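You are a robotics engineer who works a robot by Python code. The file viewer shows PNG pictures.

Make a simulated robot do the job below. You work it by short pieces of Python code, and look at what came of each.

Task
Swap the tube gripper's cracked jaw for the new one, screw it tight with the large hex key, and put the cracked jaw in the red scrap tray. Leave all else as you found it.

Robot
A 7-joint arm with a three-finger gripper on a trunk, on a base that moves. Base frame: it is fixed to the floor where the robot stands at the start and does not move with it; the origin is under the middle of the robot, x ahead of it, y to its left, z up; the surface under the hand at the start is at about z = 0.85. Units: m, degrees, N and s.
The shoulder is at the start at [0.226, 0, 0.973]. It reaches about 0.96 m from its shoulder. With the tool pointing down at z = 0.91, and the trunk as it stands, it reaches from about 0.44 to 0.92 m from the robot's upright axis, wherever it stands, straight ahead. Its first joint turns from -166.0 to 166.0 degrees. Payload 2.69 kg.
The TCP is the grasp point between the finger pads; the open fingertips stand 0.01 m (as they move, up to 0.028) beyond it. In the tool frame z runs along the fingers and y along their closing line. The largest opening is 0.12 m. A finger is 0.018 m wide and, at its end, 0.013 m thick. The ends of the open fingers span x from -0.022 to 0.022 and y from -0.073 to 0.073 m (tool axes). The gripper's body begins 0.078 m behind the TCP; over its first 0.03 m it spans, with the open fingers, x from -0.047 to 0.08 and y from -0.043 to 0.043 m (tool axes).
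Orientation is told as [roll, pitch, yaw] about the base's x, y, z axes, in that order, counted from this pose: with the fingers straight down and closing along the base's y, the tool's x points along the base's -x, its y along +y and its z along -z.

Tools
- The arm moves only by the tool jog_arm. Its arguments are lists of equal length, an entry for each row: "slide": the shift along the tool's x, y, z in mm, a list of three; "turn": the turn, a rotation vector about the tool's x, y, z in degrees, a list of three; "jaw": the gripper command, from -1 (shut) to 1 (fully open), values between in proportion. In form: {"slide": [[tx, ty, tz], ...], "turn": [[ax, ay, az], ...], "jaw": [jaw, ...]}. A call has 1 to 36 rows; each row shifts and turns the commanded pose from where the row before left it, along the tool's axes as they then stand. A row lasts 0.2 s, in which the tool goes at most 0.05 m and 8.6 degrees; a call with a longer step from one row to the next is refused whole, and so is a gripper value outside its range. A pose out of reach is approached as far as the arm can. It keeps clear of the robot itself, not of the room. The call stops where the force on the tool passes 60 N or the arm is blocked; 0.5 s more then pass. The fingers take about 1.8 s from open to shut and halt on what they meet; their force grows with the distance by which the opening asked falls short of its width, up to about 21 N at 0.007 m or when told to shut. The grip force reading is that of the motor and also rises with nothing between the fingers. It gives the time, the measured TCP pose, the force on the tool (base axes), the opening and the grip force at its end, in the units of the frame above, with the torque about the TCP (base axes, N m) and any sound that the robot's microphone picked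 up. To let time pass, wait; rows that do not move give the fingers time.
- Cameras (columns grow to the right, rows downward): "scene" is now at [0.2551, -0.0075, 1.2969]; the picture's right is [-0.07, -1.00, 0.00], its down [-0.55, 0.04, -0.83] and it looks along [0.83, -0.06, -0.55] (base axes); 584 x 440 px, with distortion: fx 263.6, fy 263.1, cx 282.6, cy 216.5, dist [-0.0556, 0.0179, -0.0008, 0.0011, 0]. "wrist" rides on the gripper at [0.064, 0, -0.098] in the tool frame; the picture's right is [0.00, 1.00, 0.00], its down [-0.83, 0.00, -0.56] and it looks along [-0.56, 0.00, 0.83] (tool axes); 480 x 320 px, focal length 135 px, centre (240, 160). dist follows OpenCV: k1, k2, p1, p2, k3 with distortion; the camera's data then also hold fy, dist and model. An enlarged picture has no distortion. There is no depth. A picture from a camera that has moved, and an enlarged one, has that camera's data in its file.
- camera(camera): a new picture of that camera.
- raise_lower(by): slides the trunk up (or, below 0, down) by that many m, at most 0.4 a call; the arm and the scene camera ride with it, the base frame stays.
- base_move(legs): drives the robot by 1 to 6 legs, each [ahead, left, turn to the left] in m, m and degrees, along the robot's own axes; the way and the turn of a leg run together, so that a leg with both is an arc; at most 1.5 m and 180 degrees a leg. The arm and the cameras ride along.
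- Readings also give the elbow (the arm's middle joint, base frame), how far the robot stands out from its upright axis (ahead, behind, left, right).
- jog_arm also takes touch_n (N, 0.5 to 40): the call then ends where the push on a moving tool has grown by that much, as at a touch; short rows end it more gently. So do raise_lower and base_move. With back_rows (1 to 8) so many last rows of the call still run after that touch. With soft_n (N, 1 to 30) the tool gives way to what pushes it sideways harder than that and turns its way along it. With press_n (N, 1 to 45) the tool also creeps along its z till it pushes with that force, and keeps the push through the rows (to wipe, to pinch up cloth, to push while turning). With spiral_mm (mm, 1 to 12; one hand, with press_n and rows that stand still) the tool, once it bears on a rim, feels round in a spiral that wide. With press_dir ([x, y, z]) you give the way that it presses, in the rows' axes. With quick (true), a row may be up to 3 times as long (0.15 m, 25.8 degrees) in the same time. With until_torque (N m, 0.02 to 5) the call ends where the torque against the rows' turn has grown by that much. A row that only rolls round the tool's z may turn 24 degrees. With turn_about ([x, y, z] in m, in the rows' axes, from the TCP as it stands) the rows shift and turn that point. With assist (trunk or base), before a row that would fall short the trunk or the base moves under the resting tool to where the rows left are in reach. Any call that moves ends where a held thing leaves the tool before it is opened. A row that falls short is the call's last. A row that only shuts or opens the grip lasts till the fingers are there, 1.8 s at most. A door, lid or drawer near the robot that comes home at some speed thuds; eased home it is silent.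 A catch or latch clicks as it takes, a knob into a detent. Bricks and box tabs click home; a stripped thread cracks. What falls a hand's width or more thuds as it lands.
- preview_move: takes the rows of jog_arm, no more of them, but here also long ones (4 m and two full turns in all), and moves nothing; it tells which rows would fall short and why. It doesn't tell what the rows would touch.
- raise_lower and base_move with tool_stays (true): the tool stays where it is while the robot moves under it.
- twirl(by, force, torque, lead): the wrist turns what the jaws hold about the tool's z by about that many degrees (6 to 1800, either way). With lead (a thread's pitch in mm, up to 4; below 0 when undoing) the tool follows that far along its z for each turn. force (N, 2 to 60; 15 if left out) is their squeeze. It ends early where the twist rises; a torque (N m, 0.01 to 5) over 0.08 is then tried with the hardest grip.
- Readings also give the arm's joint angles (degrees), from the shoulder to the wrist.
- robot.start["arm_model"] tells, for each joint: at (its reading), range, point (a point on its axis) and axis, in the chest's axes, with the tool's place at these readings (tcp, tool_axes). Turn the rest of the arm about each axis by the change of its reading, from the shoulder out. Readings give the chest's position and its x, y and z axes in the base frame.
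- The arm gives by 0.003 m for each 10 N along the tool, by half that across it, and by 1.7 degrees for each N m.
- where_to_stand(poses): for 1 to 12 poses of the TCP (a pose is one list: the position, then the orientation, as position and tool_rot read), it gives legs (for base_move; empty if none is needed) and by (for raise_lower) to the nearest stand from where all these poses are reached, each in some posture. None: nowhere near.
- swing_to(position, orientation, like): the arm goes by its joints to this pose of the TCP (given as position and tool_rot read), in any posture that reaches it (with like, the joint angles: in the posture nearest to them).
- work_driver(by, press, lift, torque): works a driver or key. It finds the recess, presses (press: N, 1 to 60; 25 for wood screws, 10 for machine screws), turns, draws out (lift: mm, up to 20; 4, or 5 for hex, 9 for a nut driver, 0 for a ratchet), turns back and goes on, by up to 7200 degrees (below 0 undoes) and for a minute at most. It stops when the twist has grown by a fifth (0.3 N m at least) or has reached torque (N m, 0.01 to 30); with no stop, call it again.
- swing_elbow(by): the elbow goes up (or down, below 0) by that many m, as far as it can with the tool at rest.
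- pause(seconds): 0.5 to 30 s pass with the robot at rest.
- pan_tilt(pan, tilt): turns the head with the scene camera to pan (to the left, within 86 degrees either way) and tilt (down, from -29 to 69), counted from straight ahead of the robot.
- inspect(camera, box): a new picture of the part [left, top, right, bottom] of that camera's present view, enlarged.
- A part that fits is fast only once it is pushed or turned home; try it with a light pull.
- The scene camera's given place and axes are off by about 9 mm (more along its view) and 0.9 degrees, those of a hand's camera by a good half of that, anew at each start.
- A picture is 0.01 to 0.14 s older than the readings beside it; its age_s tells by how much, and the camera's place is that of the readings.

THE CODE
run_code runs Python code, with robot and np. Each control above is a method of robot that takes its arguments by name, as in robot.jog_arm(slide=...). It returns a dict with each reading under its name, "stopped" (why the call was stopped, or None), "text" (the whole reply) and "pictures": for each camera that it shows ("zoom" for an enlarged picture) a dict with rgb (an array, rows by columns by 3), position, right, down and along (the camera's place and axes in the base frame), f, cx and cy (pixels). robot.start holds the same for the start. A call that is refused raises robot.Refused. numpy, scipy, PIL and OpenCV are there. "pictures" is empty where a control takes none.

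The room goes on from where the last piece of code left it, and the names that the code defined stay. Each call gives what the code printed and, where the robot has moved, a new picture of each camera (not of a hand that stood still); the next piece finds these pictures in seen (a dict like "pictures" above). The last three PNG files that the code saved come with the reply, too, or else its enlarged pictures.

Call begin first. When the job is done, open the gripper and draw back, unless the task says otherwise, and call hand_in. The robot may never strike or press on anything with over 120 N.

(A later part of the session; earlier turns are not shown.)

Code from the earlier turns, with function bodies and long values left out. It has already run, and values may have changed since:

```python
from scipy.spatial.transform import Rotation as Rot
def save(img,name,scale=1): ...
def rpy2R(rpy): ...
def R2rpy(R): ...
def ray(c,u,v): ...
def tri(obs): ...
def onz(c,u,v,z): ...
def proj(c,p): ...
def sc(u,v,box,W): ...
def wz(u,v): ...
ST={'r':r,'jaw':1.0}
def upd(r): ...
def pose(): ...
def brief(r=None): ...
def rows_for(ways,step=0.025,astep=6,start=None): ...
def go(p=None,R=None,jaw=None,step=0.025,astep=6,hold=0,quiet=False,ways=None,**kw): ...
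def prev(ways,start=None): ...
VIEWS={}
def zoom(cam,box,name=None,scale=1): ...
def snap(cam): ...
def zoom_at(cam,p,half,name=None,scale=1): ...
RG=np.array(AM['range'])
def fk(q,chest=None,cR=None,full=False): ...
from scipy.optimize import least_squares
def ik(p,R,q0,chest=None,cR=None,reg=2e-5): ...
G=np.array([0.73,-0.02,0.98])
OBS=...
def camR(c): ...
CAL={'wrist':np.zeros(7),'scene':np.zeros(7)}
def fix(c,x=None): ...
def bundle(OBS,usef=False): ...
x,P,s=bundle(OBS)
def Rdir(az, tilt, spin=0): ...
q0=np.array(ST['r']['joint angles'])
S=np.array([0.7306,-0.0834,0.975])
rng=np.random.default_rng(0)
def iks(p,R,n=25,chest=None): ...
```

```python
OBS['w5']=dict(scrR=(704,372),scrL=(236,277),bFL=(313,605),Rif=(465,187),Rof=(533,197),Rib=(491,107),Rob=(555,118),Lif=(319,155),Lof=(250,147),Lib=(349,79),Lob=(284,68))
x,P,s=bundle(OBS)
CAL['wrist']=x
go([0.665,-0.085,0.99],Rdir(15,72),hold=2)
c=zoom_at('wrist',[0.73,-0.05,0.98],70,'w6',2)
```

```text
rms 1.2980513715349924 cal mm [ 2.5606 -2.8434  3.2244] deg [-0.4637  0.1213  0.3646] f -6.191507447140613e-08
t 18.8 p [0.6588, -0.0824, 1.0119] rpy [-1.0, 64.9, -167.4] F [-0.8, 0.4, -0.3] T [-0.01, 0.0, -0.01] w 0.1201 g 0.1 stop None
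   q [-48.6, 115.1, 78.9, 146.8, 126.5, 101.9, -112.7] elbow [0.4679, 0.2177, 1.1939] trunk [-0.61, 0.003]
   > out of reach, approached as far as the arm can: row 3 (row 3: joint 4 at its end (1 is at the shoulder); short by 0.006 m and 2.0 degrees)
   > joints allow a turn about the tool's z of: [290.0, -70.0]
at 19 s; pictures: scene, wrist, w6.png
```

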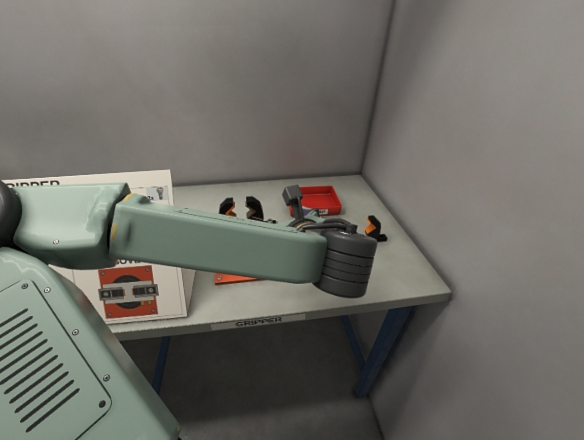

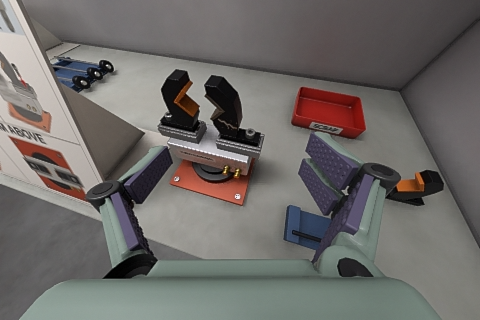

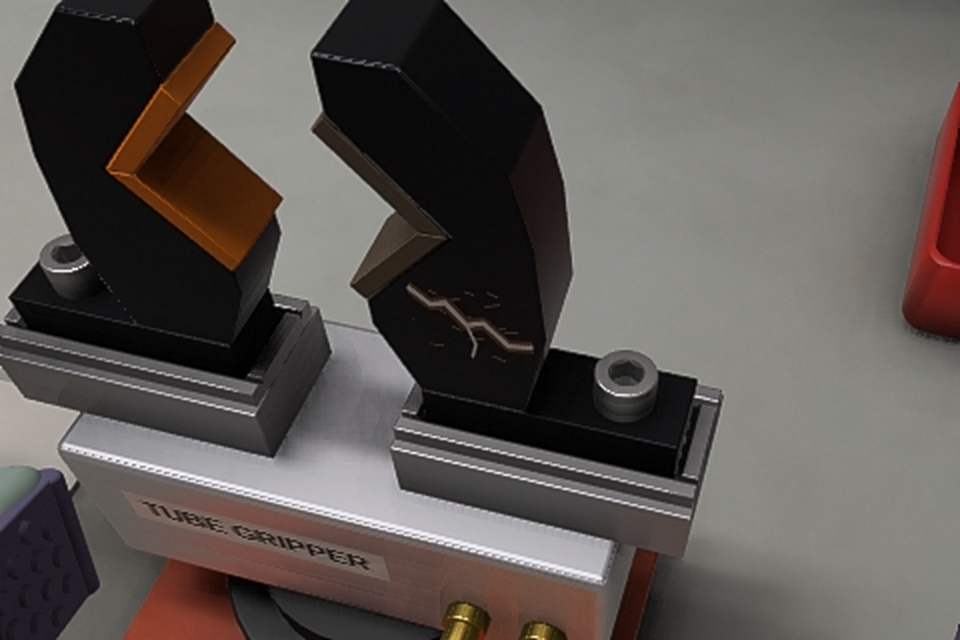

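```python
OBS['w6']=dict(scrR=(626,371),Rif=(313,54),Rof=(401,68),Lif=(133,21),Lof=(56,10))
x,P,s=bundle(OBS)
CAL['wrist']=x
for k,v in P.items(): print(k,v)
def onplane(c,u,v,p0,n):
    o,d=ray(c,u,v); return o+d*((np.array(p0)-o)@n)/(d@n)
eu=P['scrL']-P['scrR']; eu[2]=0; eu/=np.linalg.norm(eu); en=np.array([eu[1],-eu[0],0]); print('axis az',np.degrees(np.arctan2(eu[1],eu[0])))
EG=np.array([en,eu,[0,0,1]])
c=fix(VIEWS['w6'])
for k,uv in dict(top_in=(313,54),top_out=(401,68),b1=(511,180),b2=(548,346),b3=(527,411),foot_out=(682,446),foot_in=(422,389),v=(447,237),lowin=(370,305),footbot=(675,477)).items():
    print(k,(EG@(onplane(c,uv[0]/2,uv[1]/2,P['scrR']-en*0.0095,en)-P['scrR'])*1000).round(1))
go([0.66,-0.10,1.10],Rdir(0,30),quiet=True)
go(ways=[([0.66,-0.18,1.08],rpy2R([0,0,135])),([0.66,-0.21,0.96],rpy2R([0,0,90]))],hold=2)
c=zoom_at('wrist',[0.665,-0.22,0.87],60,'k1',2)
```

```text
rms 1.522782877129948 cal mm [ 2.4368 -1.9611  2.2821] deg [-0.3316  0.1617  0.3135] f -8.111120354955271e-08
Lib [ 0.7442 -0.0054  1.0353]
Lif [ 0.7251 -0.0046  1.0359]
Lob [0.7449 0.0083 1.0351]
Lof [0.7257 0.009  1.0356]
Rib [ 0.7424 -0.0341  1.0353]
Rif [ 0.7232 -0.0335  1.0356]
Rob [ 0.7417 -0.0475  1.0355]
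Rof [ 0.7228 -0.047   1.0358]
bBL [0.8008 0.0415 0.8611]
bBR [ 0.7938 -0.0853  0.8618]
bFL [0.6739 0.0465 0.866 ]
bFR [ 0.6673 -0.0785  0.8642]
scrL [0.7379 0.0453 0.9714]
scrR [ 0.7305 -0.0831  0.9725]
axis az 86.72890979158979
top_in [-9.5 49.2 63.1]
top_out [-9.5 35.3 63.3]
b1 [-9.5 19.3 48.1]
b2 [-9.5 13.7 13.5]
b3 [-9.5 18.4 -6.7]
foot_out [ -9.5 -14.4  -6.6]
foot_in [-9.5 41.8 -7.3]
v [-9.5 31.5 34.4]
lowin [-9.5 49.5 14.2]
footbot [ -9.5 -14.1 -17.3]
t 24.3 p [0.6612, -0.2106, 0.9591] rpy [-0.1, -0.3, 89.9] F [-0.8, 0.3, 0.3] T [-0.03, -0.01, -0.06] w 0.1201 g 0.1 stop None
   q [-27.0, 104.0, 77.3, 101.5, 73.5, 99.5, 12.7] elbow [0.5496, 0.1288, 1.1279] trunk [-0.61, 0.003]
   > mean force: [0.53, -0.63, -0.39]
   > joints allow a turn about the tool's z of: [160.0, -190.0]
at 24 s; pictures: scene, wrist, k1.png
```

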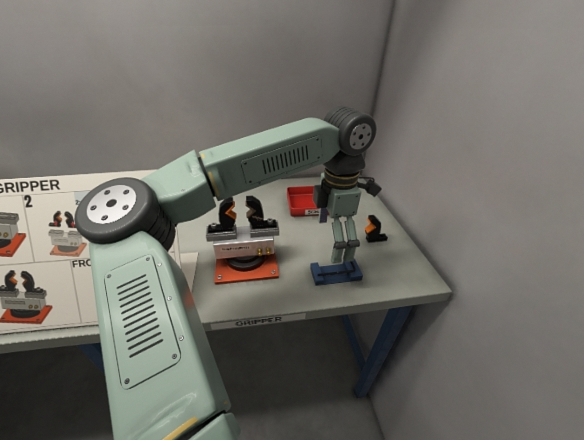

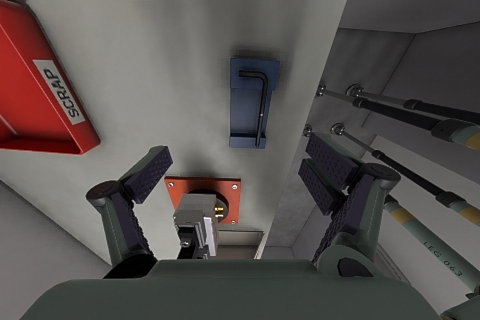

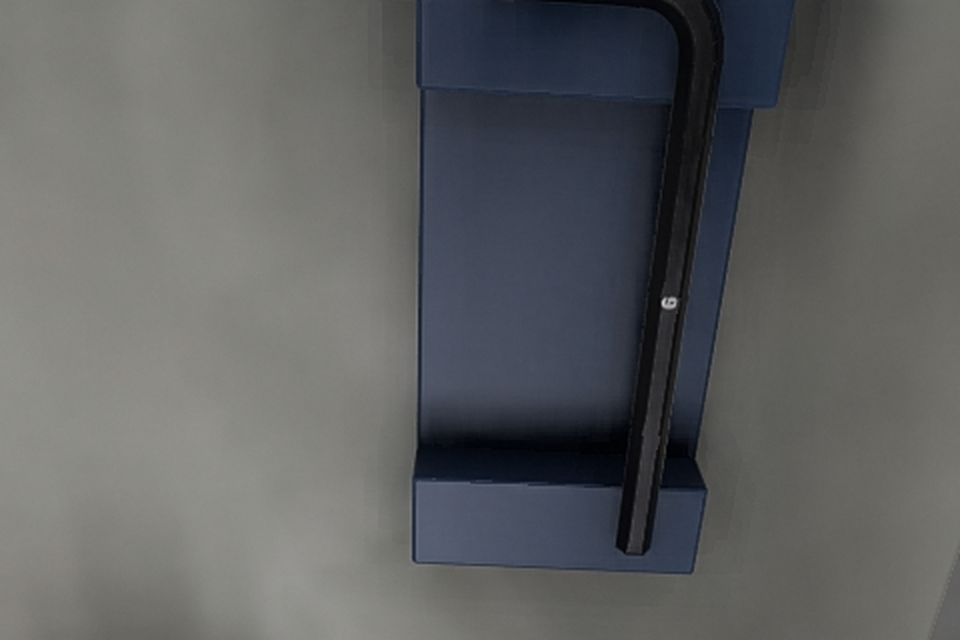

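```python
c=zoom('wrist',[180,52,330,152],'k1',2)
go([0.635,-0.16,0.96],rpy2R([0,0,90]),hold=2,quiet=True)
c=zoom_at('wrist',[0.64,-0.225,0.87],90,'k2',2)
go([0.62,-0.23,0.95],rpy2R([0,0,20]),hold=2)
c=zoom_at('wrist',[0.645,-0.225,0.87],75,'k3',2)
```

```text
t 28.3 p [0.6204, -0.2292, 0.9511] rpy [0.2, 0.0, 20.5] F [0.0, 0.8, 0.8] T [0.0, 0.01, -0.02] w 0.1201 g 0.1 stop None
   q [-25.7, 103.5, 76.6, 107.5, 72.9, 98.6, 74.9] elbow [0.5565, 0.1206, 1.1226] trunk [-0.61, 0.003]
   > mean force: [-0.51, 0.02, 0.47]
   > joints allow a turn about the tool's z of: [100.0, -250.0]
at 28 s; pictures: scene, wrist, k1.png, k2.png, k3.png
```

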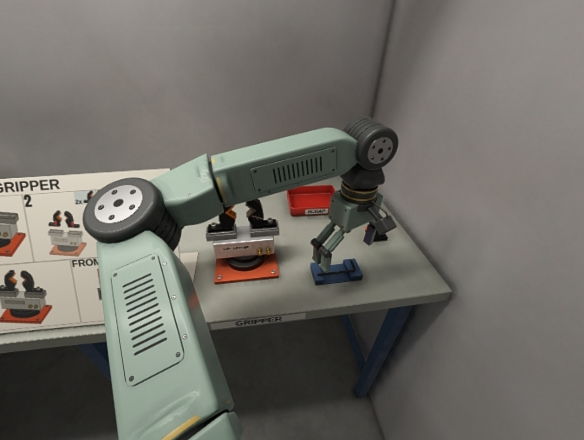

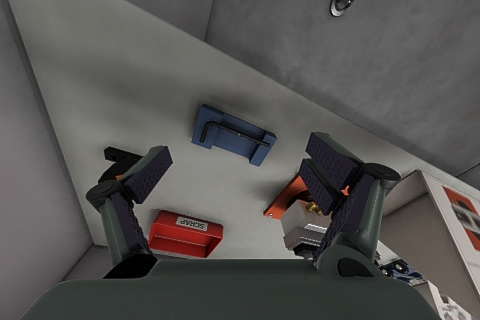

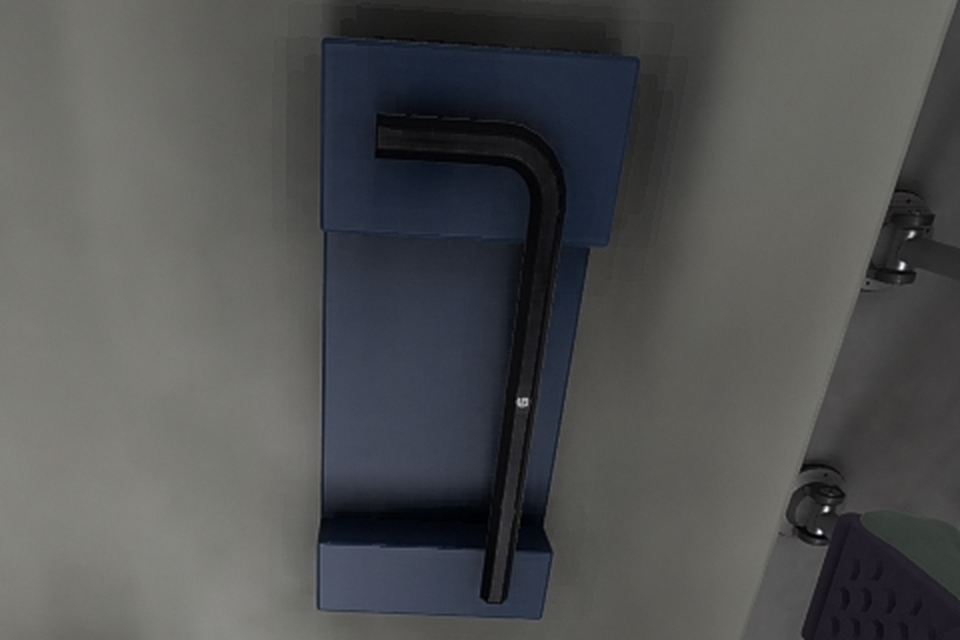

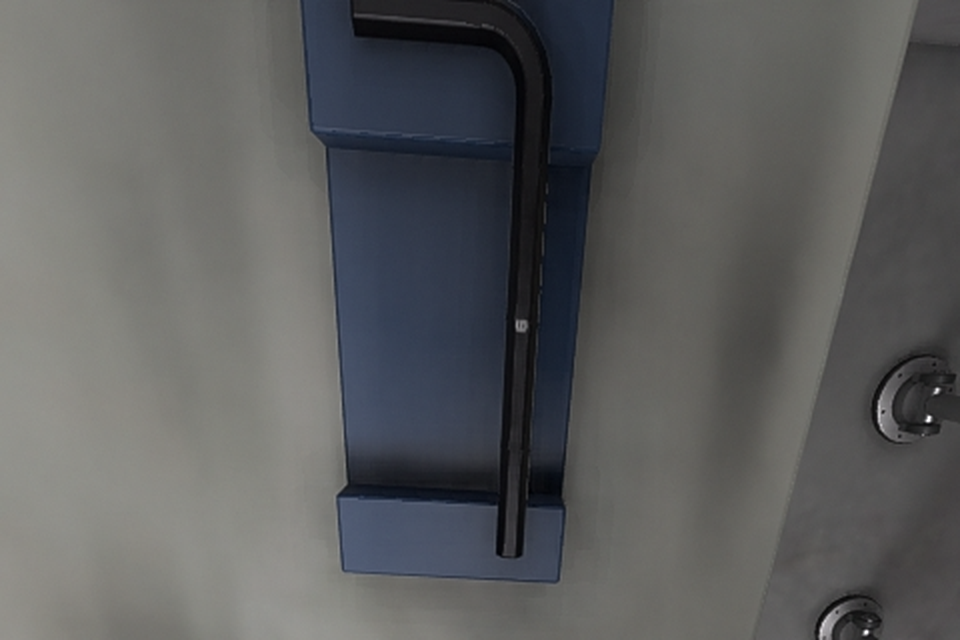

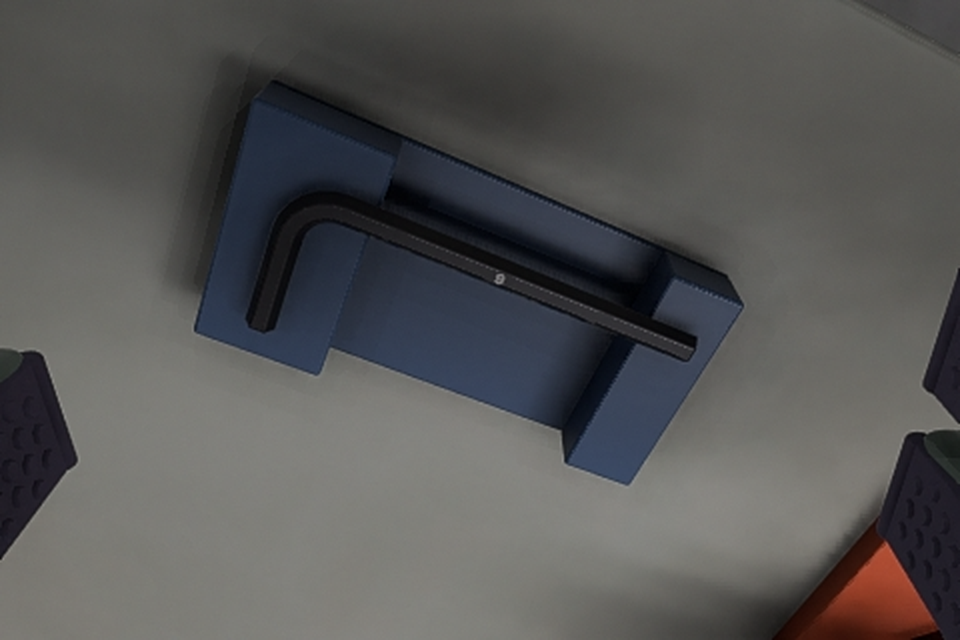

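```python
OBS['k1']=dict(six=(522,402),ktip=(493,603),kshort=(377,134),A1=(322,39),A2=(639,58),A3=(608,246),A4=(321,230),B1=(318,543),B2=(552,551),B3=(542,618),B4=(317,609))
OBS['k2']=dict(six=(521,326),ktip=(510,557),A3=(598,151),A4=(311,130),B1=(338,495),B2=(565,507),B3=(559,582),B4=(342,571))
OBS['k3']=dict(six=(499,279),ktip=(692,353),kshort=(260,331),A1=(194,331),A2=(254,98),A3=(396,157),A4=(319,375),B1=(565,461),B2=(677,280),B3=(743,306),B4=(629,485))
x,P,s=bundle(OBS)
CAL['wrist']=x
for k in ('six','ktip','kshort','A1','A2','A3','A4','B1','B2','B3','B4','scrR','scrL'): print(k,P[k])
print(tri([(fix(VIEWS['k1']),545/2,519/2),(fix(VIEWS['k2']),562/2,497/2),(fix(VIEWS['k3']),667/2,253/2)]))
go([0.63,-0.22,0.98],rpy2R([0,0,0]),hold=1,quiet=True)
for j in (0,-0.5,-0.75,-0.87,-1):
    r=go(jaw=j,hold=1,quiet=True); print(j,r['gripper_width'],r['grasp_force'])
    if j==-0.87: c=zoom('wrist',[165,110,315,210],'f1',2)
c=zoom('wrist',[165,110,315,210],'f2',2)
c=zoom_at('scene',pose()[0]+[0,0,0.02],50,'f3',1.5)
```

```text
rms 2.5559654618502314 cal mm [ 1.3288 -1.8785  2.296 ] deg [-0.2983  0.4355  0.0389] f -1.75263008017325e-07
six [ 0.6301 -0.2234  0.8753]
ktip [ 0.632  -0.1762  0.8746]
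kshort [ 0.6612 -0.2696  0.8743]
A1 [ 0.6706 -0.2837  0.8675]
A2 [ 0.6149 -0.2813  0.8678]
A3 [ 0.6153 -0.2515  0.8687]
A4 [ 0.6708 -0.2539  0.8674]
B1 [ 0.6736 -0.1889  0.8681]
B2 [ 0.6187 -0.1868  0.8702]
B3 [ 0.6192 -0.1692  0.8702]
B4 [ 0.6746 -0.1708  0.8682]
scrR [ 0.7307 -0.0829  0.9723]
scrL [0.7372 0.0457 0.9712]
(array([ 0.6182, -0.1869,  0.8542]), array([2.3642, 1.4694, 2.0507]))
0 0.0602 0.0
-0.5 0.03 0.0
-0.75 0.015 0.1
-0.87 0.0082 0.0
-1 0.0 17.3
at 35 s; pictures: scene, wrist, f1.png, f2.png, f3.png
```

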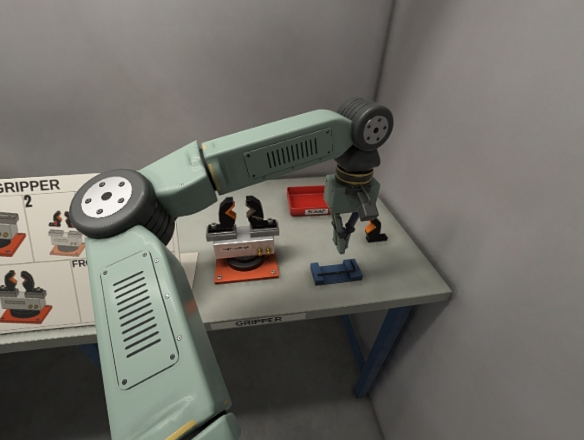

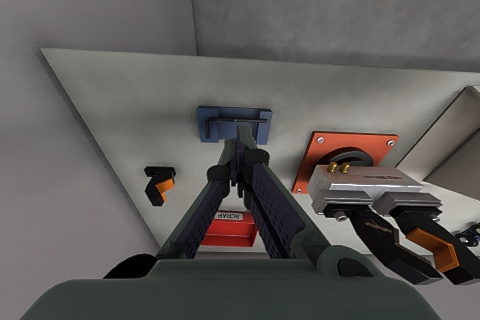

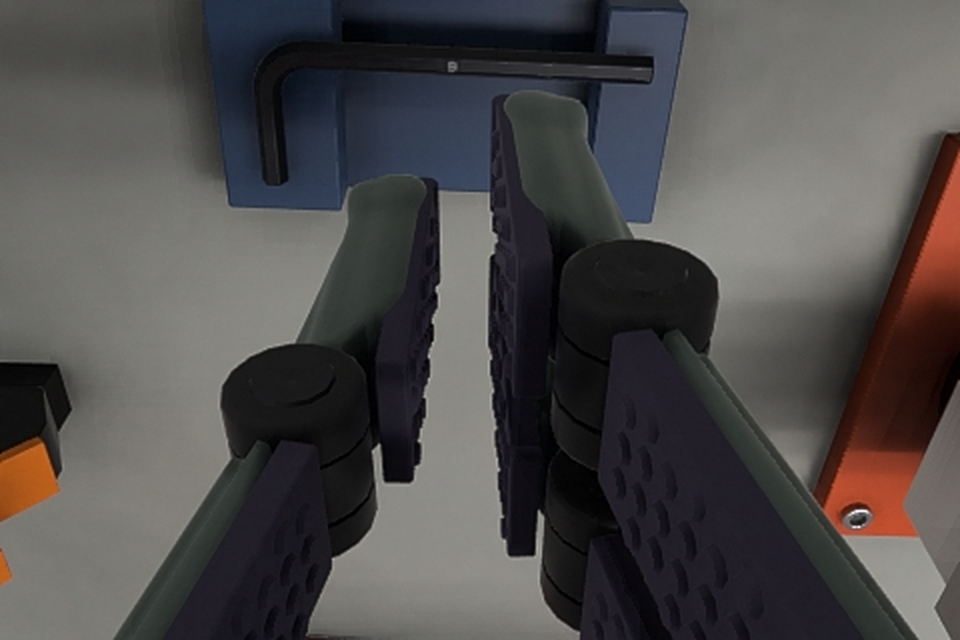

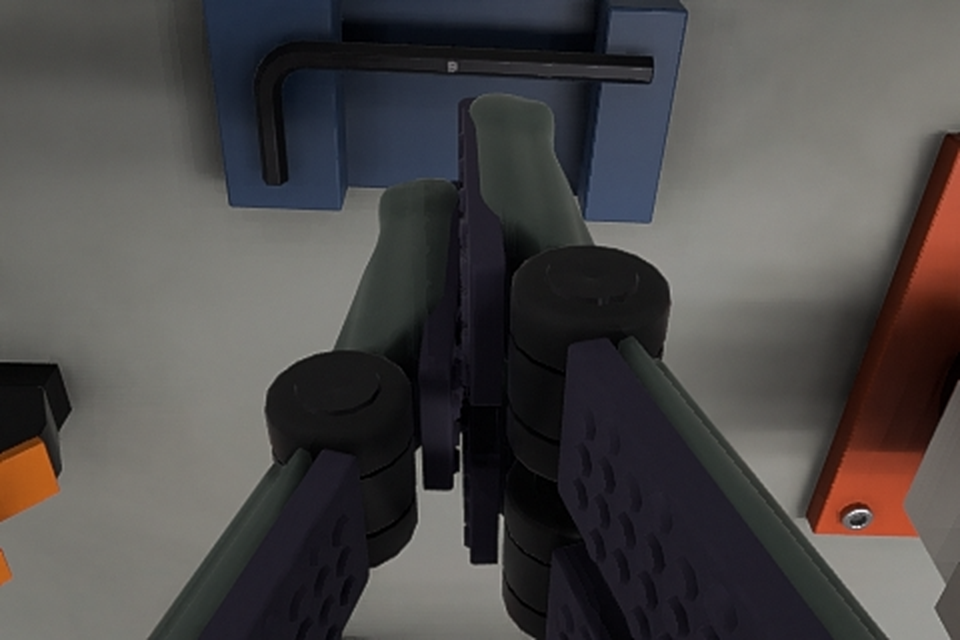

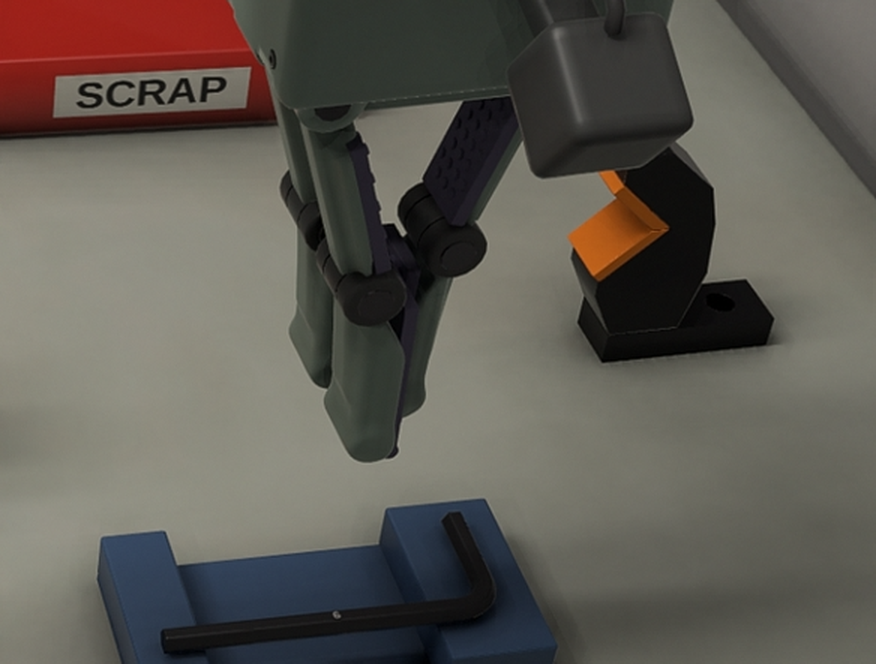

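```python
def bundle2(OBS,sp=0.0007,sr=0.15,spx=1.0,verbose=True):
    names=sorted({n for o in OBS.values() for n in o if sum(n in oo for oo in OBS.values())>1}); ks=list(OBS)
    P0=[tri([(fix(VIEWS[k]),o[n][0]/2,o[n][1]/2) for k,o in OBS.items() if n in o])[0] for n in names]
    nv=len(ks); idx={k:[names.index(n) for n in OBS[k] if n in names] for k in ks}; UV={k:np.array([OBS[k][n] for n in OBS[k] if n in names],float) for k in ks}
    def f(x):
        res=[];Pp=x[6+6*nv:].reshape(-1,3)
        for i,k in enumerate(ks):
            c=fix(VIEWS[k],np.r_[x[:6]+x[6+6*i:12+6*i],0]); q=(Pp[idx[k]]-c['position'])@camR(c)
            res.append((((q[:,:2]/q[:,2:]*c['f']+[c['cx'],c['cy']])*2-UV[k])/spx).ravel())
        d=x[6:6+6*nv].reshape(-1,6)
        return np.r_[np.concatenate(res),(d[:,:3]/sp).ravel(),(d[:,3:]/np.radians(sr)).ravel(),x[:3]/0.004,x[3:6]/0.008]
    s=least_squares(f,np.r_[CAL['wrist'][:6],np.zeros(6*nv),np.ravel(P0)],x_scale=0.001)
    n=len(s.fun)-6-6*nv; d=s.x[6:6+6*nv].reshape(-1,6)
    if verbose:
        print('rms',np.sqrt(np.mean(s.fun[:n]**2)),'cal mm',s.x[:3]*1000,'deg',np.degrees(s.x[3:6]))
        print('sd',np.sqrt(np.diag(np.linalg.inv(s.jac.T@s.jac)))[:6]*[1e3,1e3,1e3,57,57,57])
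        for k,dd in zip(ks,d): print(k,(dd[:3]*1000).round(2),np.degrees(dd[3:]).round(2))
    return np.r_[s.x[:6],0],dict(zip(names,s.x[6+6*nv:].reshape(-1,3))),dict(zip(ks,d))
x,P,D=bundle2(OBS); CAL['wrist']=x
for k in ('six','ktip','kshort','A3','A4','B1','B2','scrR','scrL','Rif'): print(k,P[k])
# mean nominal mount
wv=[v for v in VIEWS.values() if v['cam']=='wrist']
MP=np.mean([v['tR'].T@(v['position']-v['tp']) for v in wv],0); MR=Rot.from_matrix([v['tR'].T@camR(v) for v in wv]).mean().as_matrix()
print(MP,MR)
MP=np.array([0.064,0,-0.098])
def toolcam(c):
    d=dict(c); d['position']=MP; d['right'],d['down'],d['along']=MR.T; return fix(d)
c=toolcam(VIEWS['f2'])
for uv,xx in (((462,98),0.022),((458,181),0.009),((470,405),0.004),((452,489),-0.009),((472,563),-0.022)):
    print(uv,onplane(c,uv[0]/2,uv[1]/2,[xx,0,0],np.array([1.,0,0]))*1000)
c=toolcam(VIEWS['f1'])
for uv,xx in (((493,97),0.022),((437,180),0.009),((587,110),0.019),((348,195),0.006),((718,290),0.022),((222,395),0.009)):
    print(uv,onplane(c,uv[0]/2,uv[1]/2,[xx,0,0],np.array([1.,0,0]))*1000)
```

```text
rms 0.845433314899884 cal mm [ 1.4247 -2.7178  1.3981] deg [-0.5714  0.4068 -0.05  ]
sd [0.384  0.5497 1.6173 0.0913 0.0968 0.1631]
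w1 [-0.11 -0.05 -0.29] [ 0.06 -0.04 -0.  ]
w2 [ 0.72 -0.01  0.14] [-0.07  0.05 -0.09]
w3 [-0.31 -0.19 -0.16] [ 0.   -0.04 -0.02]
w4 [-0.12  0.28  0.26] [-0.05  0.04 -0.14]
w5 [ 0.47 -0.09  0.17] [ 0.12 -0.01  0.13]
w6 [ 0.04 -0.02 -0.07] [-0.11  0.09  0.13]
k1 [0.55 0.24 0.59] [-0.04  0.13  0.05]
k2 [-0.87  0.51 -0.86] [ 0.   -0.13 -0.02]
k3 [-0.34 -0.74  0.27] [ 0.03 -0.04 -0.05]
six [ 0.63   -0.2237  0.8754]
ktip [ 0.6319 -0.1763  0.8744]
kshort [ 0.6602 -0.2696  0.8753]
A3 [ 0.6152 -0.2518  0.8687]
A4 [ 0.6707 -0.2542  0.8689]
B1 [ 0.6736 -0.1892  0.8688]
B2 [ 0.6185 -0.1869  0.8699]
scrR [ 0.7308 -0.0831  0.9726]
scrL [0.7367 0.0452 0.9725]
Rif [ 0.723  -0.0333  1.0359]
[ 0.0639 -0.0002 -0.099 ] [[ 0.0045 -0.8313 -0.5557]
 [ 1.      0.0032  0.0033]
 [-0.001  -0.5557  0.8314]]
(462, 98) [22.      0.0064 24.7911]
(458, 181) [ 9.     -0.6345 24.8089]
(470, 405) [  4.       1.3515 -21.9517]
(452, 489) [ -9.      -0.7548 -21.9313]
(472, 563) [-22.       1.6765 -22.0963]
(493, 97) [22.      4.4632 25.2859]
(437, 180) [ 9.     -3.8347 25.1197]
(587, 110) [19.     18.5857 28.3458]
(348, 195) [  6.     -17.6888  25.936 ]
(718, 290) [ 22.      24.7941 -26.4547]
(222, 395) [  9.     -24.0869 -26.4468]
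at 35 s; pictures: none, as the robot has not moved
```

```python
def boxd(p,lo,hi): return np.linalg.norm(np.maximum(np.maximum(np.array(lo)-p,p-np.array(hi)),0))
def clear(q,chest=None):
    p,R,pts,ax=fk(q,chest,full=True)
    segs=[(pts[1],pts[3],0.065),(pts[3],pts[5],0.055),(pts[5],p-0.08*R[:,2],0.055)]
    out={}
    for nm,lo,hi in (('table',[0.56,-0.5,0.8],[1.2,2,0.85]),('card',[0.6,0.11,0.85],[0.83,0.7,1.1]),('grip',[0.66,-0.11,0.85],[0.81,0.07,1.04]),('wall',[-1,-1,0],[2,-0.475,2])):
        out[nm]=round(min(boxd(a+(b-a)*t,lo,hi)-r for a,b,r in segs for t in np.linspace(0,1,12)),3)
    return out
def ik_q3(p,R,q0,q3):
    def f(q):
        pp,RR=fk(q); return np.r_[pp-p,0.2*Rot.from_matrix(RR@R.T).as_rotvec(),1e-3*(q[2]-q3)]
    s=least_squares(f,np.clip(q0,RG[:,0]+1.01,RG[:,1]-1.01),bounds=(RG[:,0]+1,RG[:,1]-1)); return s.x,np.linalg.norm(s.fun)
pS=np.array([0.78,-0.25,1.06]);RS=Rdir(-25,70,180)
q=np.array(ST['r']['joint angles']);print(q)
q,e=ik(pS,RS,q);print(q.round(0),e)
QP=[]
for q3 in np.arange(70,-81,-15):
    q,e=ik_q3(pS,RS,q,q3);QP.append(q);print(q.round(0),round(e,4),fk(q,full=True)[2][3].round(2),clear(q))
```

```text
[-26.8 106.2  74.9 104.7  70.1  99.8  98.7]
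[-39.  99.  77. 124. 140.  65. 106.] 1.612981211289168e-05
[-36.  86.  70. 124. 143.  74. 117.] 0.0 [0.54 0.18 1.02] {'table': np.float64(0.107), 'card': np.float64(-0.004), 'grip': np.float64(0.053), 'wall': np.float64(0.202)}
[-25.  66.  55. 124. 152.  86. 137.] 0.0 [0.54 0.11 0.9 ] {'table': np.float64(-0.009), 'card': np.float64(-0.01), 'grip': np.float64(0.039), 'wall': np.float64(0.202)}
[-12.  54.  40. 124. 161.  92. 152.] 0.0 [0.53 0.04 0.84] {'table': np.float64(-0.037), 'card': np.float64(0.031), 'grip': np.float64(0.04), 'wall': np.float64(0.202)}
[ -5.  50.  30. 124. 163.  95. 160.] 0.0075 [0.52 0.01 0.82] {'table': np.float64(-0.027), 'card': np.float64(0.067), 'grip': np.float64(0.04), 'wall': np.float64(0.205)}
[  1.  48.  23. 123. 163.  96. 165.] 0.018 [ 0.52 -0.02  0.81] {'table': np.float64(-0.02), 'card': np.float64(0.092), 'grip': np.float64(0.038), 'wall': np.float64(0.209)}
[  7.  46.  14. 123. 163.  97. 171.] 0.0284 [ 0.51 -0.04  0.81] {'table': np.float64(-0.013), 'card': np.float64(0.117), 'grip': np.float64(0.036), 'wall': np.float64(0.214)}
[  8.  46.  12. 123. 163.  97. 171.] 0.0398 [ 0.51 -0.05  0.81] {'table': np.float64(-0.012), 'card': np.float64(0.123), 'grip': np.float64(0.036), 'wall': np.float64(0.215)}
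[ 10.  46.  10. 123. 163.  98. 171.] 0.0524 [ 0.5  -0.05  0.81] {'table': np.float64(-0.011), 'card': np.float64(0.13), 'grip': np.float64(0.036), 'wall': np.float64(0.216)}
[ 11.  46.   8. 123. 163.  98. 171.] 0.0655 [ 0.5  -0.06  0.81] {'table': np.float64(-0.01), 'card': np.float64(0.136), 'grip': np.float64(0.036), 'wall': np.float64(0.217)}
[ 13.  46.   6. 123. 163.  99. 171.] 0.0789 [ 0.5  -0.07  0.81] {'table': np.float64(-0.009), 'card': np.float64(0.142), 'grip': np.float64(0.036), 'wall': np.float64(0.218)}
[ 15.  45.   4. 123. 163.  99. 171.] 0.0924 [ 0.5  -0.07  0.8 ] {'table': np.float64(-0.008), 'card': np.float64(0.149), 'grip': np.float64(0.036), 'wall': np.float64(0.219)}
at 35 s; pictures: none, as the robot has not moved
```

```python
S=P['scrR'].copy()
qm=np.array([45,112,-75,85,-65,105,0.])
ch0=np.array(ST['r']['chest position']);print(ch0)
tests={'down107':(S+[0,0,0.10],rpy2R([0,0,0])),'down113':(S+[0,0,0.15],rpy2R([0,0,0])),'downL':(P['scrL']+[0,0,0.12],rpy2R([0,0,0])),'key':([0.63,-0.222,0.89],rpy2R([0,0,88])),'newjaw':([0.77,-0.36,0.91],rpy2R([0,0,90])),
'lvl60':(S+[-0.01,-0.017,0.05],Rdir(60,90)),'lvl75':(S+[-0.005,-0.02,0.05],Rdir(75,90)),'lvl87':(S+[0,-0.02,0.05],Rdir(87,90))}
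for dx in (0,-0.05):
  for k,(p,R) in tests.items():
    q,e=ik(np.array(p),R,qm,chest=ch0+[dx,0,0]); print(dx,k,q.round(0),round(e,4),fk(q,ch0+[dx,0,0],full=True)[2][3].round(2))
```

```text
[0.1267 0.0002 1.0322]
0 down107 [  54.  107.  -67.   84.  -74.  114. -142.] 0.0 [ 0.45 -0.26  1.15]
0 down113 [  53.  116.  -69.   77.  -67.  114. -146.] 0.0 [ 0.44 -0.24  1.2 ]
0 downL [  39.  111.  -67.   82.  -71.  114. -129.] 0.0 [ 0.51 -0.18  1.17]
0 key [ 84. 123. -99. 110. -61.  71. 110.] 0.0 [ 0.29 -0.3   1.22]
0 newjaw [ 63. 104. -96.  59. -75.  93.  85.] 0.0 [ 0.41 -0.3   1.12]
0 lvl60 [ 76.  47. -49. 107. -62.  70. -45.] 0.0 [ 0.32 -0.26  0.8 ]
0 lvl75 [ 68.  53. -45.  92. -51.  83. -54.] 0.0 [ 0.36 -0.27  0.83]
0 lvl87 [ 61.  58. -44.  80. -44.  95. -60.] 0.0 [ 0.4  -0.27  0.86]
-0.05 down107 [  46.  108.  -70.   72.  -78.  114. -149.] 0.0 [ 0.43 -0.22  1.16]
-0.05 down113 [  45.  116.  -75.   64.  -71.  114. -153.] 0.0 [ 0.43 -0.2   1.2 ]
-0.05 downL [  33.  111.  -72.   69.  -75.  114. -137.] 0.0 [ 0.47 -0.15  1.17]
-0.05 key [  76.  119. -101.  101.  -63.   76.  110.] 0.0 [ 0.28 -0.3   1.2 ]
-0.05 newjaw [ 51. 101. -95.  38. -79.  96.  78.] 0.0 [ 0.43 -0.25  1.1 ]
-0.05 lvl60 [ 70.  51. -48.  98. -61.  68. -49.] 0.0 [ 0.3  -0.27  0.82]
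-0.05 lvl75 [ 62.  57. -45.  82. -50.  83. -59.] 0.0 [ 0.35 -0.27  0.86]
-0.05 lvl87 [ 55.  64. -44.  67. -44.  96. -65.] 0.0 [ 0.39 -0.26  0.89]
at 35 s; pictures: none, as the robot has not moved
```

```python
go([0.63,-0.2,1.08],rpy2R([0,0,0]),jaw=-0.5,quiet=True)
r=upd(robot.base_move(legs=[[-0.3,0,0]]));brief();print(r['robot x, y, heading'],r['chest position'],r['chest axes'])
qA=np.array(r['joint angles'])
WP=[qA,np.array([-25,75,50,105,50,100,60.]),np.array([-10,50,22,105,20,100,25.]),np.array([10,50,-22,105,-20,100,-25.]),np.array([30,75,-50,105,-50,100,-60.]),np.array([58,113,-72,95,-68,106,-110.])]
for a,b in zip(WP,WP[1:]):
    for t in (0,0.33,0.66):
        q=a+(b-a)*t;p,R,pts,_=fk(q,full=True);print(q.round(0),p.round(2),R[:,2].round(2),pts[3].round(2),min(clear(q).values()))
q=WP[-1];p,R,pts,_=fk(q,full=True);print(p,R2rpy(R))
```

```text
t 39.2 p [0.5994, -0.1984, 1.0813] rpy [-0.1, 0.1, 0.0] F [-0.1, 0.2, 0.1] T [0.01, 0.01, 0.0] w 0.0297 g 0.0 stop stopped in leg 1: the robot was blocked (the scanner: something stands in the base's way); the commanded pose is now the measured one
   q [-27.7, 112.9, 66.7, 96.2, 63.1, 108.6, 102.3] elbow [0.4972, 0.1234, 1.1854] trunk [-0.609, 0.004]
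   > stops so far: 1
   > stopped in leg 1: the robot was blocked (the scanner: something stands in the base's way); the commanded pose is now the measured one
[-0.0312, -0.0002, 0.0] [0.093, 0.0003, 1.0318] [[1.0, 0.0, 0.0], [0.0, 1.0, 0.0], [0.0, 0.0, 1.0]]
[-28. 113.  67.  96.  63. 109. 102.] [ 0.6  -0.2   1.08] [-0. -0. -1.] [0.5  0.12 1.18] 0.068
[-27. 100.  61.  99.  59. 106.  88.] [ 0.57 -0.22  1.06] [-0.21 -0.21 -0.95] [0.52 0.13 1.11] 0.016
[-26.  88.  56. 102.  54. 103.  74.] [ 0.53 -0.24  1.05] [-0.41 -0.39 -0.83] [0.53 0.13 1.04] 0.005
[-25.  75.  50. 105.  50. 100.  60.] [ 0.51 -0.25  1.05] [-0.58 -0.53 -0.62] [0.52 0.13 0.96] 0.006
[-20.  67.  41. 105.  40. 100.  48.] [ 0.47 -0.23  1.1 ] [-0.76 -0.54 -0.36] [0.52 0.1  0.91] 0.01
[-15.  58.  32. 105.  30. 100.  37.] [ 0.46 -0.19  1.14] [-0.88 -0.46 -0.1 ] [0.51 0.07 0.87] -0.011
[-10.  50.  22. 105.  20. 100.  25.] [ 0.46 -0.14  1.15] [-0.93 -0.33  0.16] [0.49 0.04 0.83] -0.025
[ -3.  50.   7. 105.   7. 100.   8.] [ 0.45 -0.05  1.19] [-0.96 -0.12  0.25] [0.49 0.01 0.83] -0.018
[  3.  50.  -7. 105.  -6. 100.  -8.] [0.45 0.05 1.19] [-0.96  0.11  0.25] [ 0.49 -0.01  0.83] -0.018
[ 10.  50. -22. 105. -20. 100. -25.] [0.46 0.14 1.15] [-0.93  0.33  0.16] [ 0.49 -0.04  0.83] -0.025
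[ 17.  58. -31. 105. -30. 100. -37.] [0.46 0.19 1.14] [-0.87  0.49 -0.09] [ 0.51 -0.07  0.87] -0.009
[ 23.  66. -40. 105. -40. 100. -48.] [0.48 0.22 1.1 ] [-0.73  0.58 -0.36] [ 0.52 -0.11  0.91] -0.003
[ 30.  75. -50. 105. -50. 100. -60.] [0.53 0.22 1.05] [-0.54  0.58 -0.62] [ 0.51 -0.15  0.96] -0.03
[ 39.  88. -57. 102. -56. 102. -76.] [0.59 0.16 1.04] [-0.3   0.47 -0.83] [ 0.49 -0.2   1.04] -0.053
[ 48. 100. -65.  98. -62. 104. -93.] [0.64 0.07 1.03] [-0.1   0.25 -0.96] [ 0.45 -0.24  1.11] 0.009
[ 0.6696 -0.0569  1.0519] [ -2.5405  -2.4827 -26.8817]
at 39 s; pictures: scene, wrist
```

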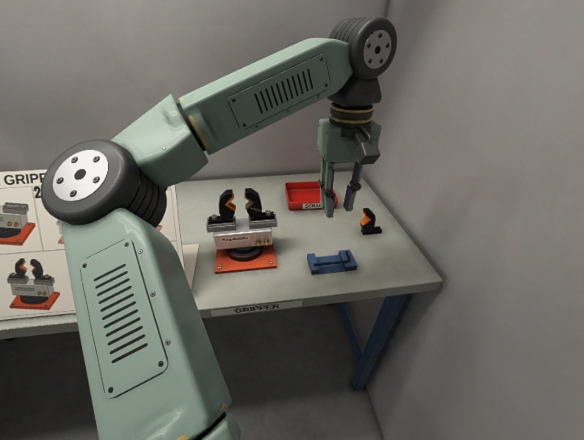

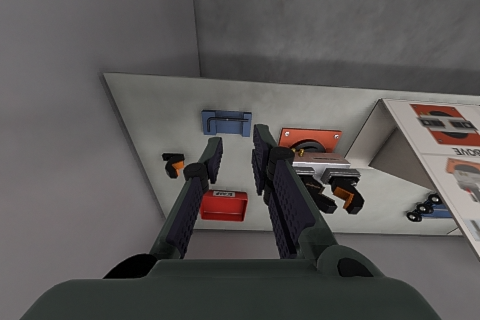

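```python
r=upd(robot.pan_tilt(pan=86,tilt=25)); save(snap('scene')['rgb'],'a.png')
r=upd(robot.pan_tilt(pan=-80,tilt=35)); cw=snap('scene'); save(cw['rgb'],'b.png')
r=upd(robot.pan_tilt(pan=-8,tilt=38))
def clear(q,chest=None):
    p,R,pts,ax=fk(q,chest,full=True)
    segs=[(pts[1],pts[3],0.065),(pts[3],pts[5],0.055),(pts[5],p-0.08*R[:,2],0.055),(p-0.08*R[:,2],p+0.01*R[:,2],0.03)]
    out={}
    for nm,lo,hi in (('table',[0.56,-0.5,0.8],[1.2,2,0.85]),('card',[0.6,0.11,0.85],[0.83,0.7,1.1]),('grip',[0.66,-0.11,0.85],[0.81,0.07,1.04]),('wall',[-1,-1,0],[2,-0.47,2])):
        out[nm]=float(round(min(boxd(a+(b-a)*t,lo,hi)-r for a,b,r in segs for t in np.linspace(0,1,12)),3))
    return out
qA=np.array(r['joint angles'])
WP=[qA,np.array([-55,105,60,100,63,70,70.]),np.array([-60,70,35,115,40,20,40.]),np.array([-50,30,15,130,15,0,10.]),np.array([0,22,0,135,0,0,0.]),np.array([50,30,-15,130,-15,0,-10.]),np.array([65,70,-35,115,-40,20,-40.]),np.array([70,108,-62,95,-63,70,-70.]),np.array([66,120,-70,88,-64,108,-110.])]
def simpath(WP):
  for a,b in zip(WP,WP[1:]+[WP[-1]]):
    for t in (0,0.5):
        q=a+(b-a)*t;p,R,pts,_=fk(q,full=True);cl=clear(q);k=min(cl,key=cl.get);print(q.round(0),p.round(2),R[:,2].round(2),pts[3].round(2),k,cl[k])
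simpath(WP)
```

```text
[-28. 113.  67.  96.  63. 109. 102.] [ 0.6  -0.2   1.08] [-0. -0. -1.] [0.5  0.12 1.18] card 0.068
[-41. 109.  63.  98.  63.  89.  86.] [ 0.65 -0.18  1.09] [ 0.11 -0.37 -0.92] [0.47 0.2  1.16] grip 0.054
[-55. 105.  60. 100.  63.  70.  70.] [ 0.71 -0.12  1.14] [ 0.35 -0.62 -0.7 ] [0.41 0.26 1.14] grip 0.07
[-58.  88.  48. 108.  52.  45.  55.] [ 0.67 -0.13  1.28] [ 0.31 -0.95 -0.01] [0.41 0.29 1.04] card 0.06
[-60.  70.  35. 115.  40.  20.  40.] [0.62 0.02 1.4 ] [ 0.31 -0.68  0.67] [0.38 0.29 0.94] card 0.059
[-55.  50.  25. 122.  28.  10.  25.] [0.59 0.14 1.37] [ 0.27 -0.3   0.92] [0.38 0.23 0.82] card 0.039
[-50.  30.  15. 130.  15.   0.  10.] [0.57 0.25 1.28] [0.36 0.12 0.93] [0.33 0.15 0.74] card 0.034
[-25.  26.   8. 132.   8.   0.   5.] [0.62 0.13 1.26] [0.37 0.07 0.93] [0.37 0.08 0.72] card -0.01
[  0.  22.   0. 135.   0.   0.   0.] [0.63 0.   1.25] [0.39 0.   0.92] [0.36 0.   0.71] table 0.054
[ 25.  26.  -8. 132.  -8.   0.  -5.] [ 0.62 -0.13  1.26] [ 0.37 -0.07  0.93] [ 0.37 -0.08  0.72] table 0.06
[ 50.  30. -15. 130. -15.   0. -10.] [ 0.57 -0.25  1.28] [ 0.36 -0.12  0.93] [ 0.33 -0.15  0.74] table 0.099
[ 58.  50. -25. 122. -28.  10. -25.] [ 0.58 -0.15  1.37] [0.28 0.29 0.92] [ 0.36 -0.24  0.82] table 0.113
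[ 65.  70. -35. 115. -40.  20. -40.] [ 0.61 -0.06  1.4 ] [0.37 0.65 0.67] [ 0.36 -0.31  0.94] wall 0.098
[ 68.  89. -48. 105. -52.  45. -55.] [0.7  0.03 1.28] [ 0.5   0.87 -0.03] [ 0.36 -0.32  1.05] wall 0.082
[ 70. 108. -62.  95. -63.  70. -70.] [ 0.75 -0.04  1.15] [ 0.54  0.46 -0.71] [ 0.34 -0.31  1.16] grip 0.078
[ 68. 114. -66.  92. -64.  89. -90.] [ 0.71 -0.08  1.12] [ 0.31  0.21 -0.93] [ 0.34 -0.29  1.19] grip 0.039
[  66.  120.  -70.   88.  -64.  108. -110.] [ 0.66 -0.13  1.12] [ 0.05 -0.07 -1.  ] [ 0.35 -0.27  1.22] grip 0.04
[  66.  120.  -70.   88.  -64.  108. -110.] [ 0.66 -0.13  1.12] [ 0.05 -0.07 -1.  ] [ 0.35 -0.27  1.22] grip 0.04
at 46 s; pictures: scene, wrist, a.png, b.png
```

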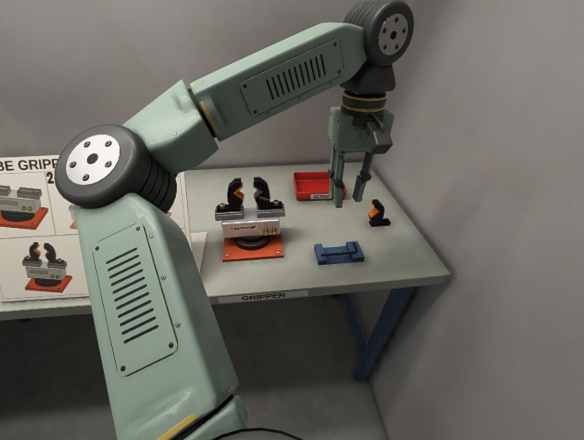

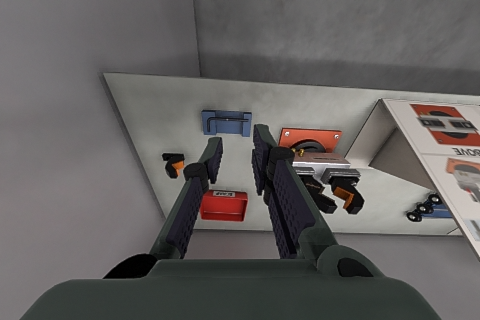

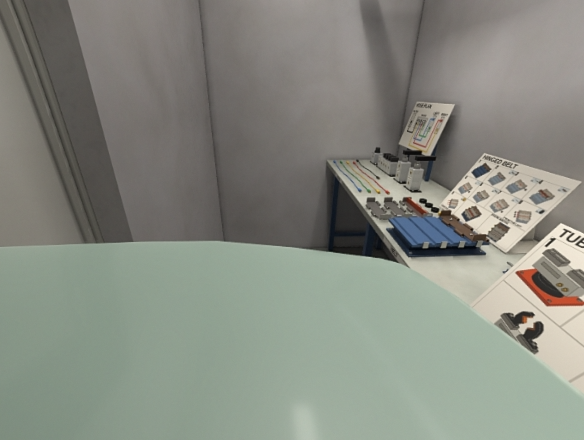

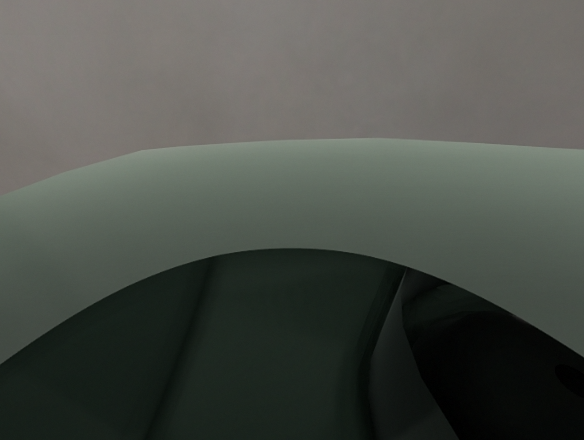

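```python
WP=[qA,np.array([-55,105,60,100,63,70,70.]),np.array([-62,70,35,118,40,25,40.]),np.array([-50,32,15,138,15,20,10.]),np.array([0,25,0,141,0,20,0.]),np.array([50,32,-15,138,-15,20,-10.]),np.array([65,70,-35,118,-40,25,-40.]),np.array([70,108,-62,95,-63,70,-70.]),np.array([66,120,-70,88,-64,108,-110.])]
def swq(q,quiet=True):
    p,R=fk(q); r=upd(robot.swing_to(position=p.tolist(),orientation=R2rpy(R).tolist(),like=[float(v) for v in q]))
    print('want',np.round(q),'got',r['joint angles'],r['stopped'],r['trunk travel left (down, up)'])
    return r
def runpath(W):
    for a,b in zip(W,W[1:]):
        for t in (0.5,1):
            q=a+(b-a)*t
            try: r=swq(q)
            except robot.Refused as e: print('refused',e); return False
            if r['stopped'] or np.abs(np.array(r['joint angles'])-q).max()>15: brief(); return False
    return True
runpath(WP[:4])
```

```text
want [-41. 109.  63.  98.  63.  89.  86.] got [-41.0, 108.3, 62.8, 98.1, 63.4, 89.9, 85.8] None [-0.609, 0.004]
want [-55. 105.  60. 100.  63.  70.  70.] got [-55.9, 106.1, 61.0, 100.3, 61.5, 68.5, 70.6] None [-0.609, 0.004]
want [-58.  88.  48. 109.  52.  48.  55.] got [-73.5, 109.9, 64.6, 108.8, 4.1, 34.9, 91.2] None [-0.609, 0.004]
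t 50.3 p [0.6564, -0.1281, 1.2657] rpy [-83.3, 53.5, 22.6] F [0.8, 1.4, -0.4] T [0.02, 0.0, 0.01] w 0.0297 g 0.1 stop None
   q [-73.5, 109.9, 64.6, 108.8, 4.1, 34.9, 91.2] elbow [0.3202, 0.3092, 1.1642] trunk [-0.609, 0.004]
   > stops so far: 1
at 50 s; pictures: scene, wrist
```

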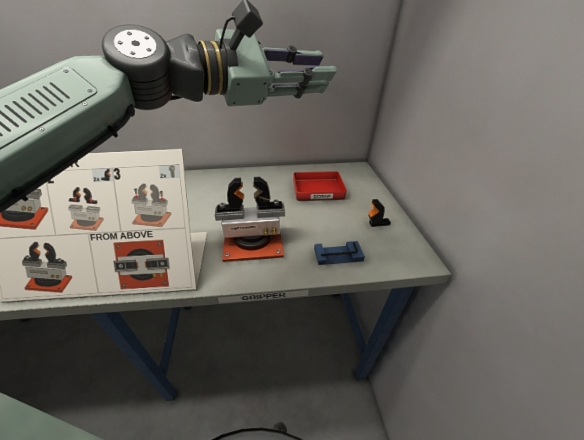

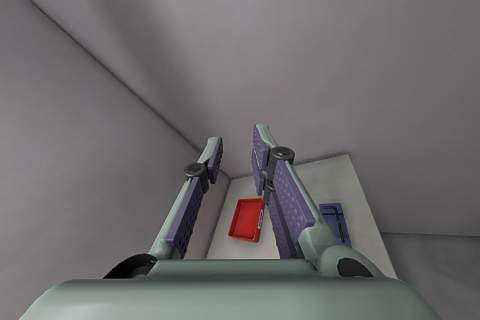

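```python
try:
    r=swq(WP[2]); brief()
except robot.Refused as e: print(e)
```

```text
it found no way there; nothing moved
at 50 s; pictures: scene, wrist
```

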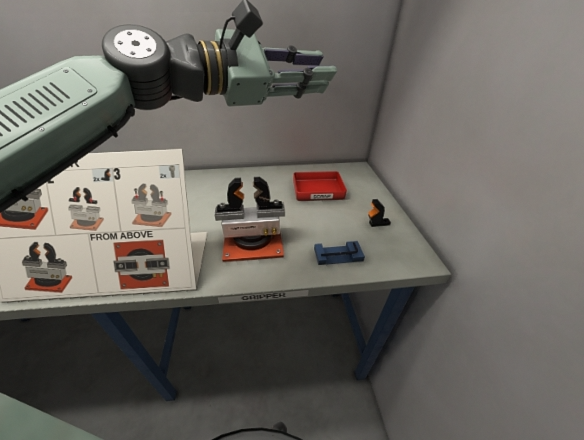

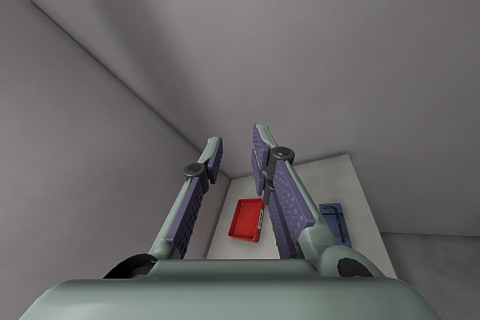

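```python
p,R=pose();q=np.array(ST['r']['joint angles'])
for q3 in np.arange(60,-61,-15):
    q,e=ik_q3(p,R,q,q3);print(q.round(0),round(e,4),fk(q,full=True)[2][3].round(2),clear(q))
r=upd(robot.swing_elbow(by=-0.1));brief()
```

```text
[-70. 103.  60. 109.  21.  37.  78.] 0.0 [0.34 0.31 1.13] {'table': 0.288, 'card': 0.106, 'grip': 0.178, 'wall': 0.302}
[-56.  85.  45. 109.  55.  50.  52.] 0.0 [0.41 0.29 1.03] {'table': 0.164, 'card': 0.058, 'grip': 0.168, 'wall': 0.302}
[-42.  75.  30. 109.  73.  66.  44.] 0.0 [0.47 0.23 0.97] {'table': 0.083, 'card': 0.022, 'grip': 0.127, 'wall': 0.302}
[-28.  69.  15. 109.  84.  80.  40.] 0.0 [0.51 0.16 0.93] {'table': 0.036, 'card': 0.001, 'grip': 0.087, 'wall': 0.302}
[-14.  67.   0. 109.  94.  94.  40.] 0.0 [0.53 0.08 0.93] {'table': 0.016, 'card': -0.007, 'grip': 0.057, 'wall': 0.302}
[  1.  69. -15. 109. 104. 107.  42.] 0.0 [0.54 0.01 0.93] {'table': 0.022, 'card': 0.014, 'grip': 0.049, 'wall': 0.302}
[  9.  71. -24. 109. 110. 114.  45.] 0.0068 [ 0.54 -0.04  0.95] {'table': 0.033, 'card': 0.032, 'grip': 0.05, 'wall': 0.302}
[ 10.  71. -25. 110. 111. 114.  46.] 0.021 [ 0.54 -0.05  0.94] {'table': 0.031, 'card': 0.034, 'grip': 0.05, 'wall': 0.302}
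[ 12.  71. -27. 110. 112. 114.  47.] 0.0351 [ 0.54 -0.06  0.94] {'table': 0.03, 'card': 0.034, 'grip': 0.05, 'wall': 0.302}
t 51.7 p [0.6567, -0.1288, 1.2662] rpy [-83.4, 53.3, 22.4] F [-0.6, -0.2, 0.3] T [-0.02, 0.0, 0.03] w 0.0297 g 0.1 stop None
   q [-63.0, 92.6, 52.4, 109.1, 41.8, 42.7, 61.9] elbow [0.3841, 0.3067, 1.0714] trunk [-0.609, 0.004]
   > stops so far: 1
at 52 s; pictures: scene, wrist
```

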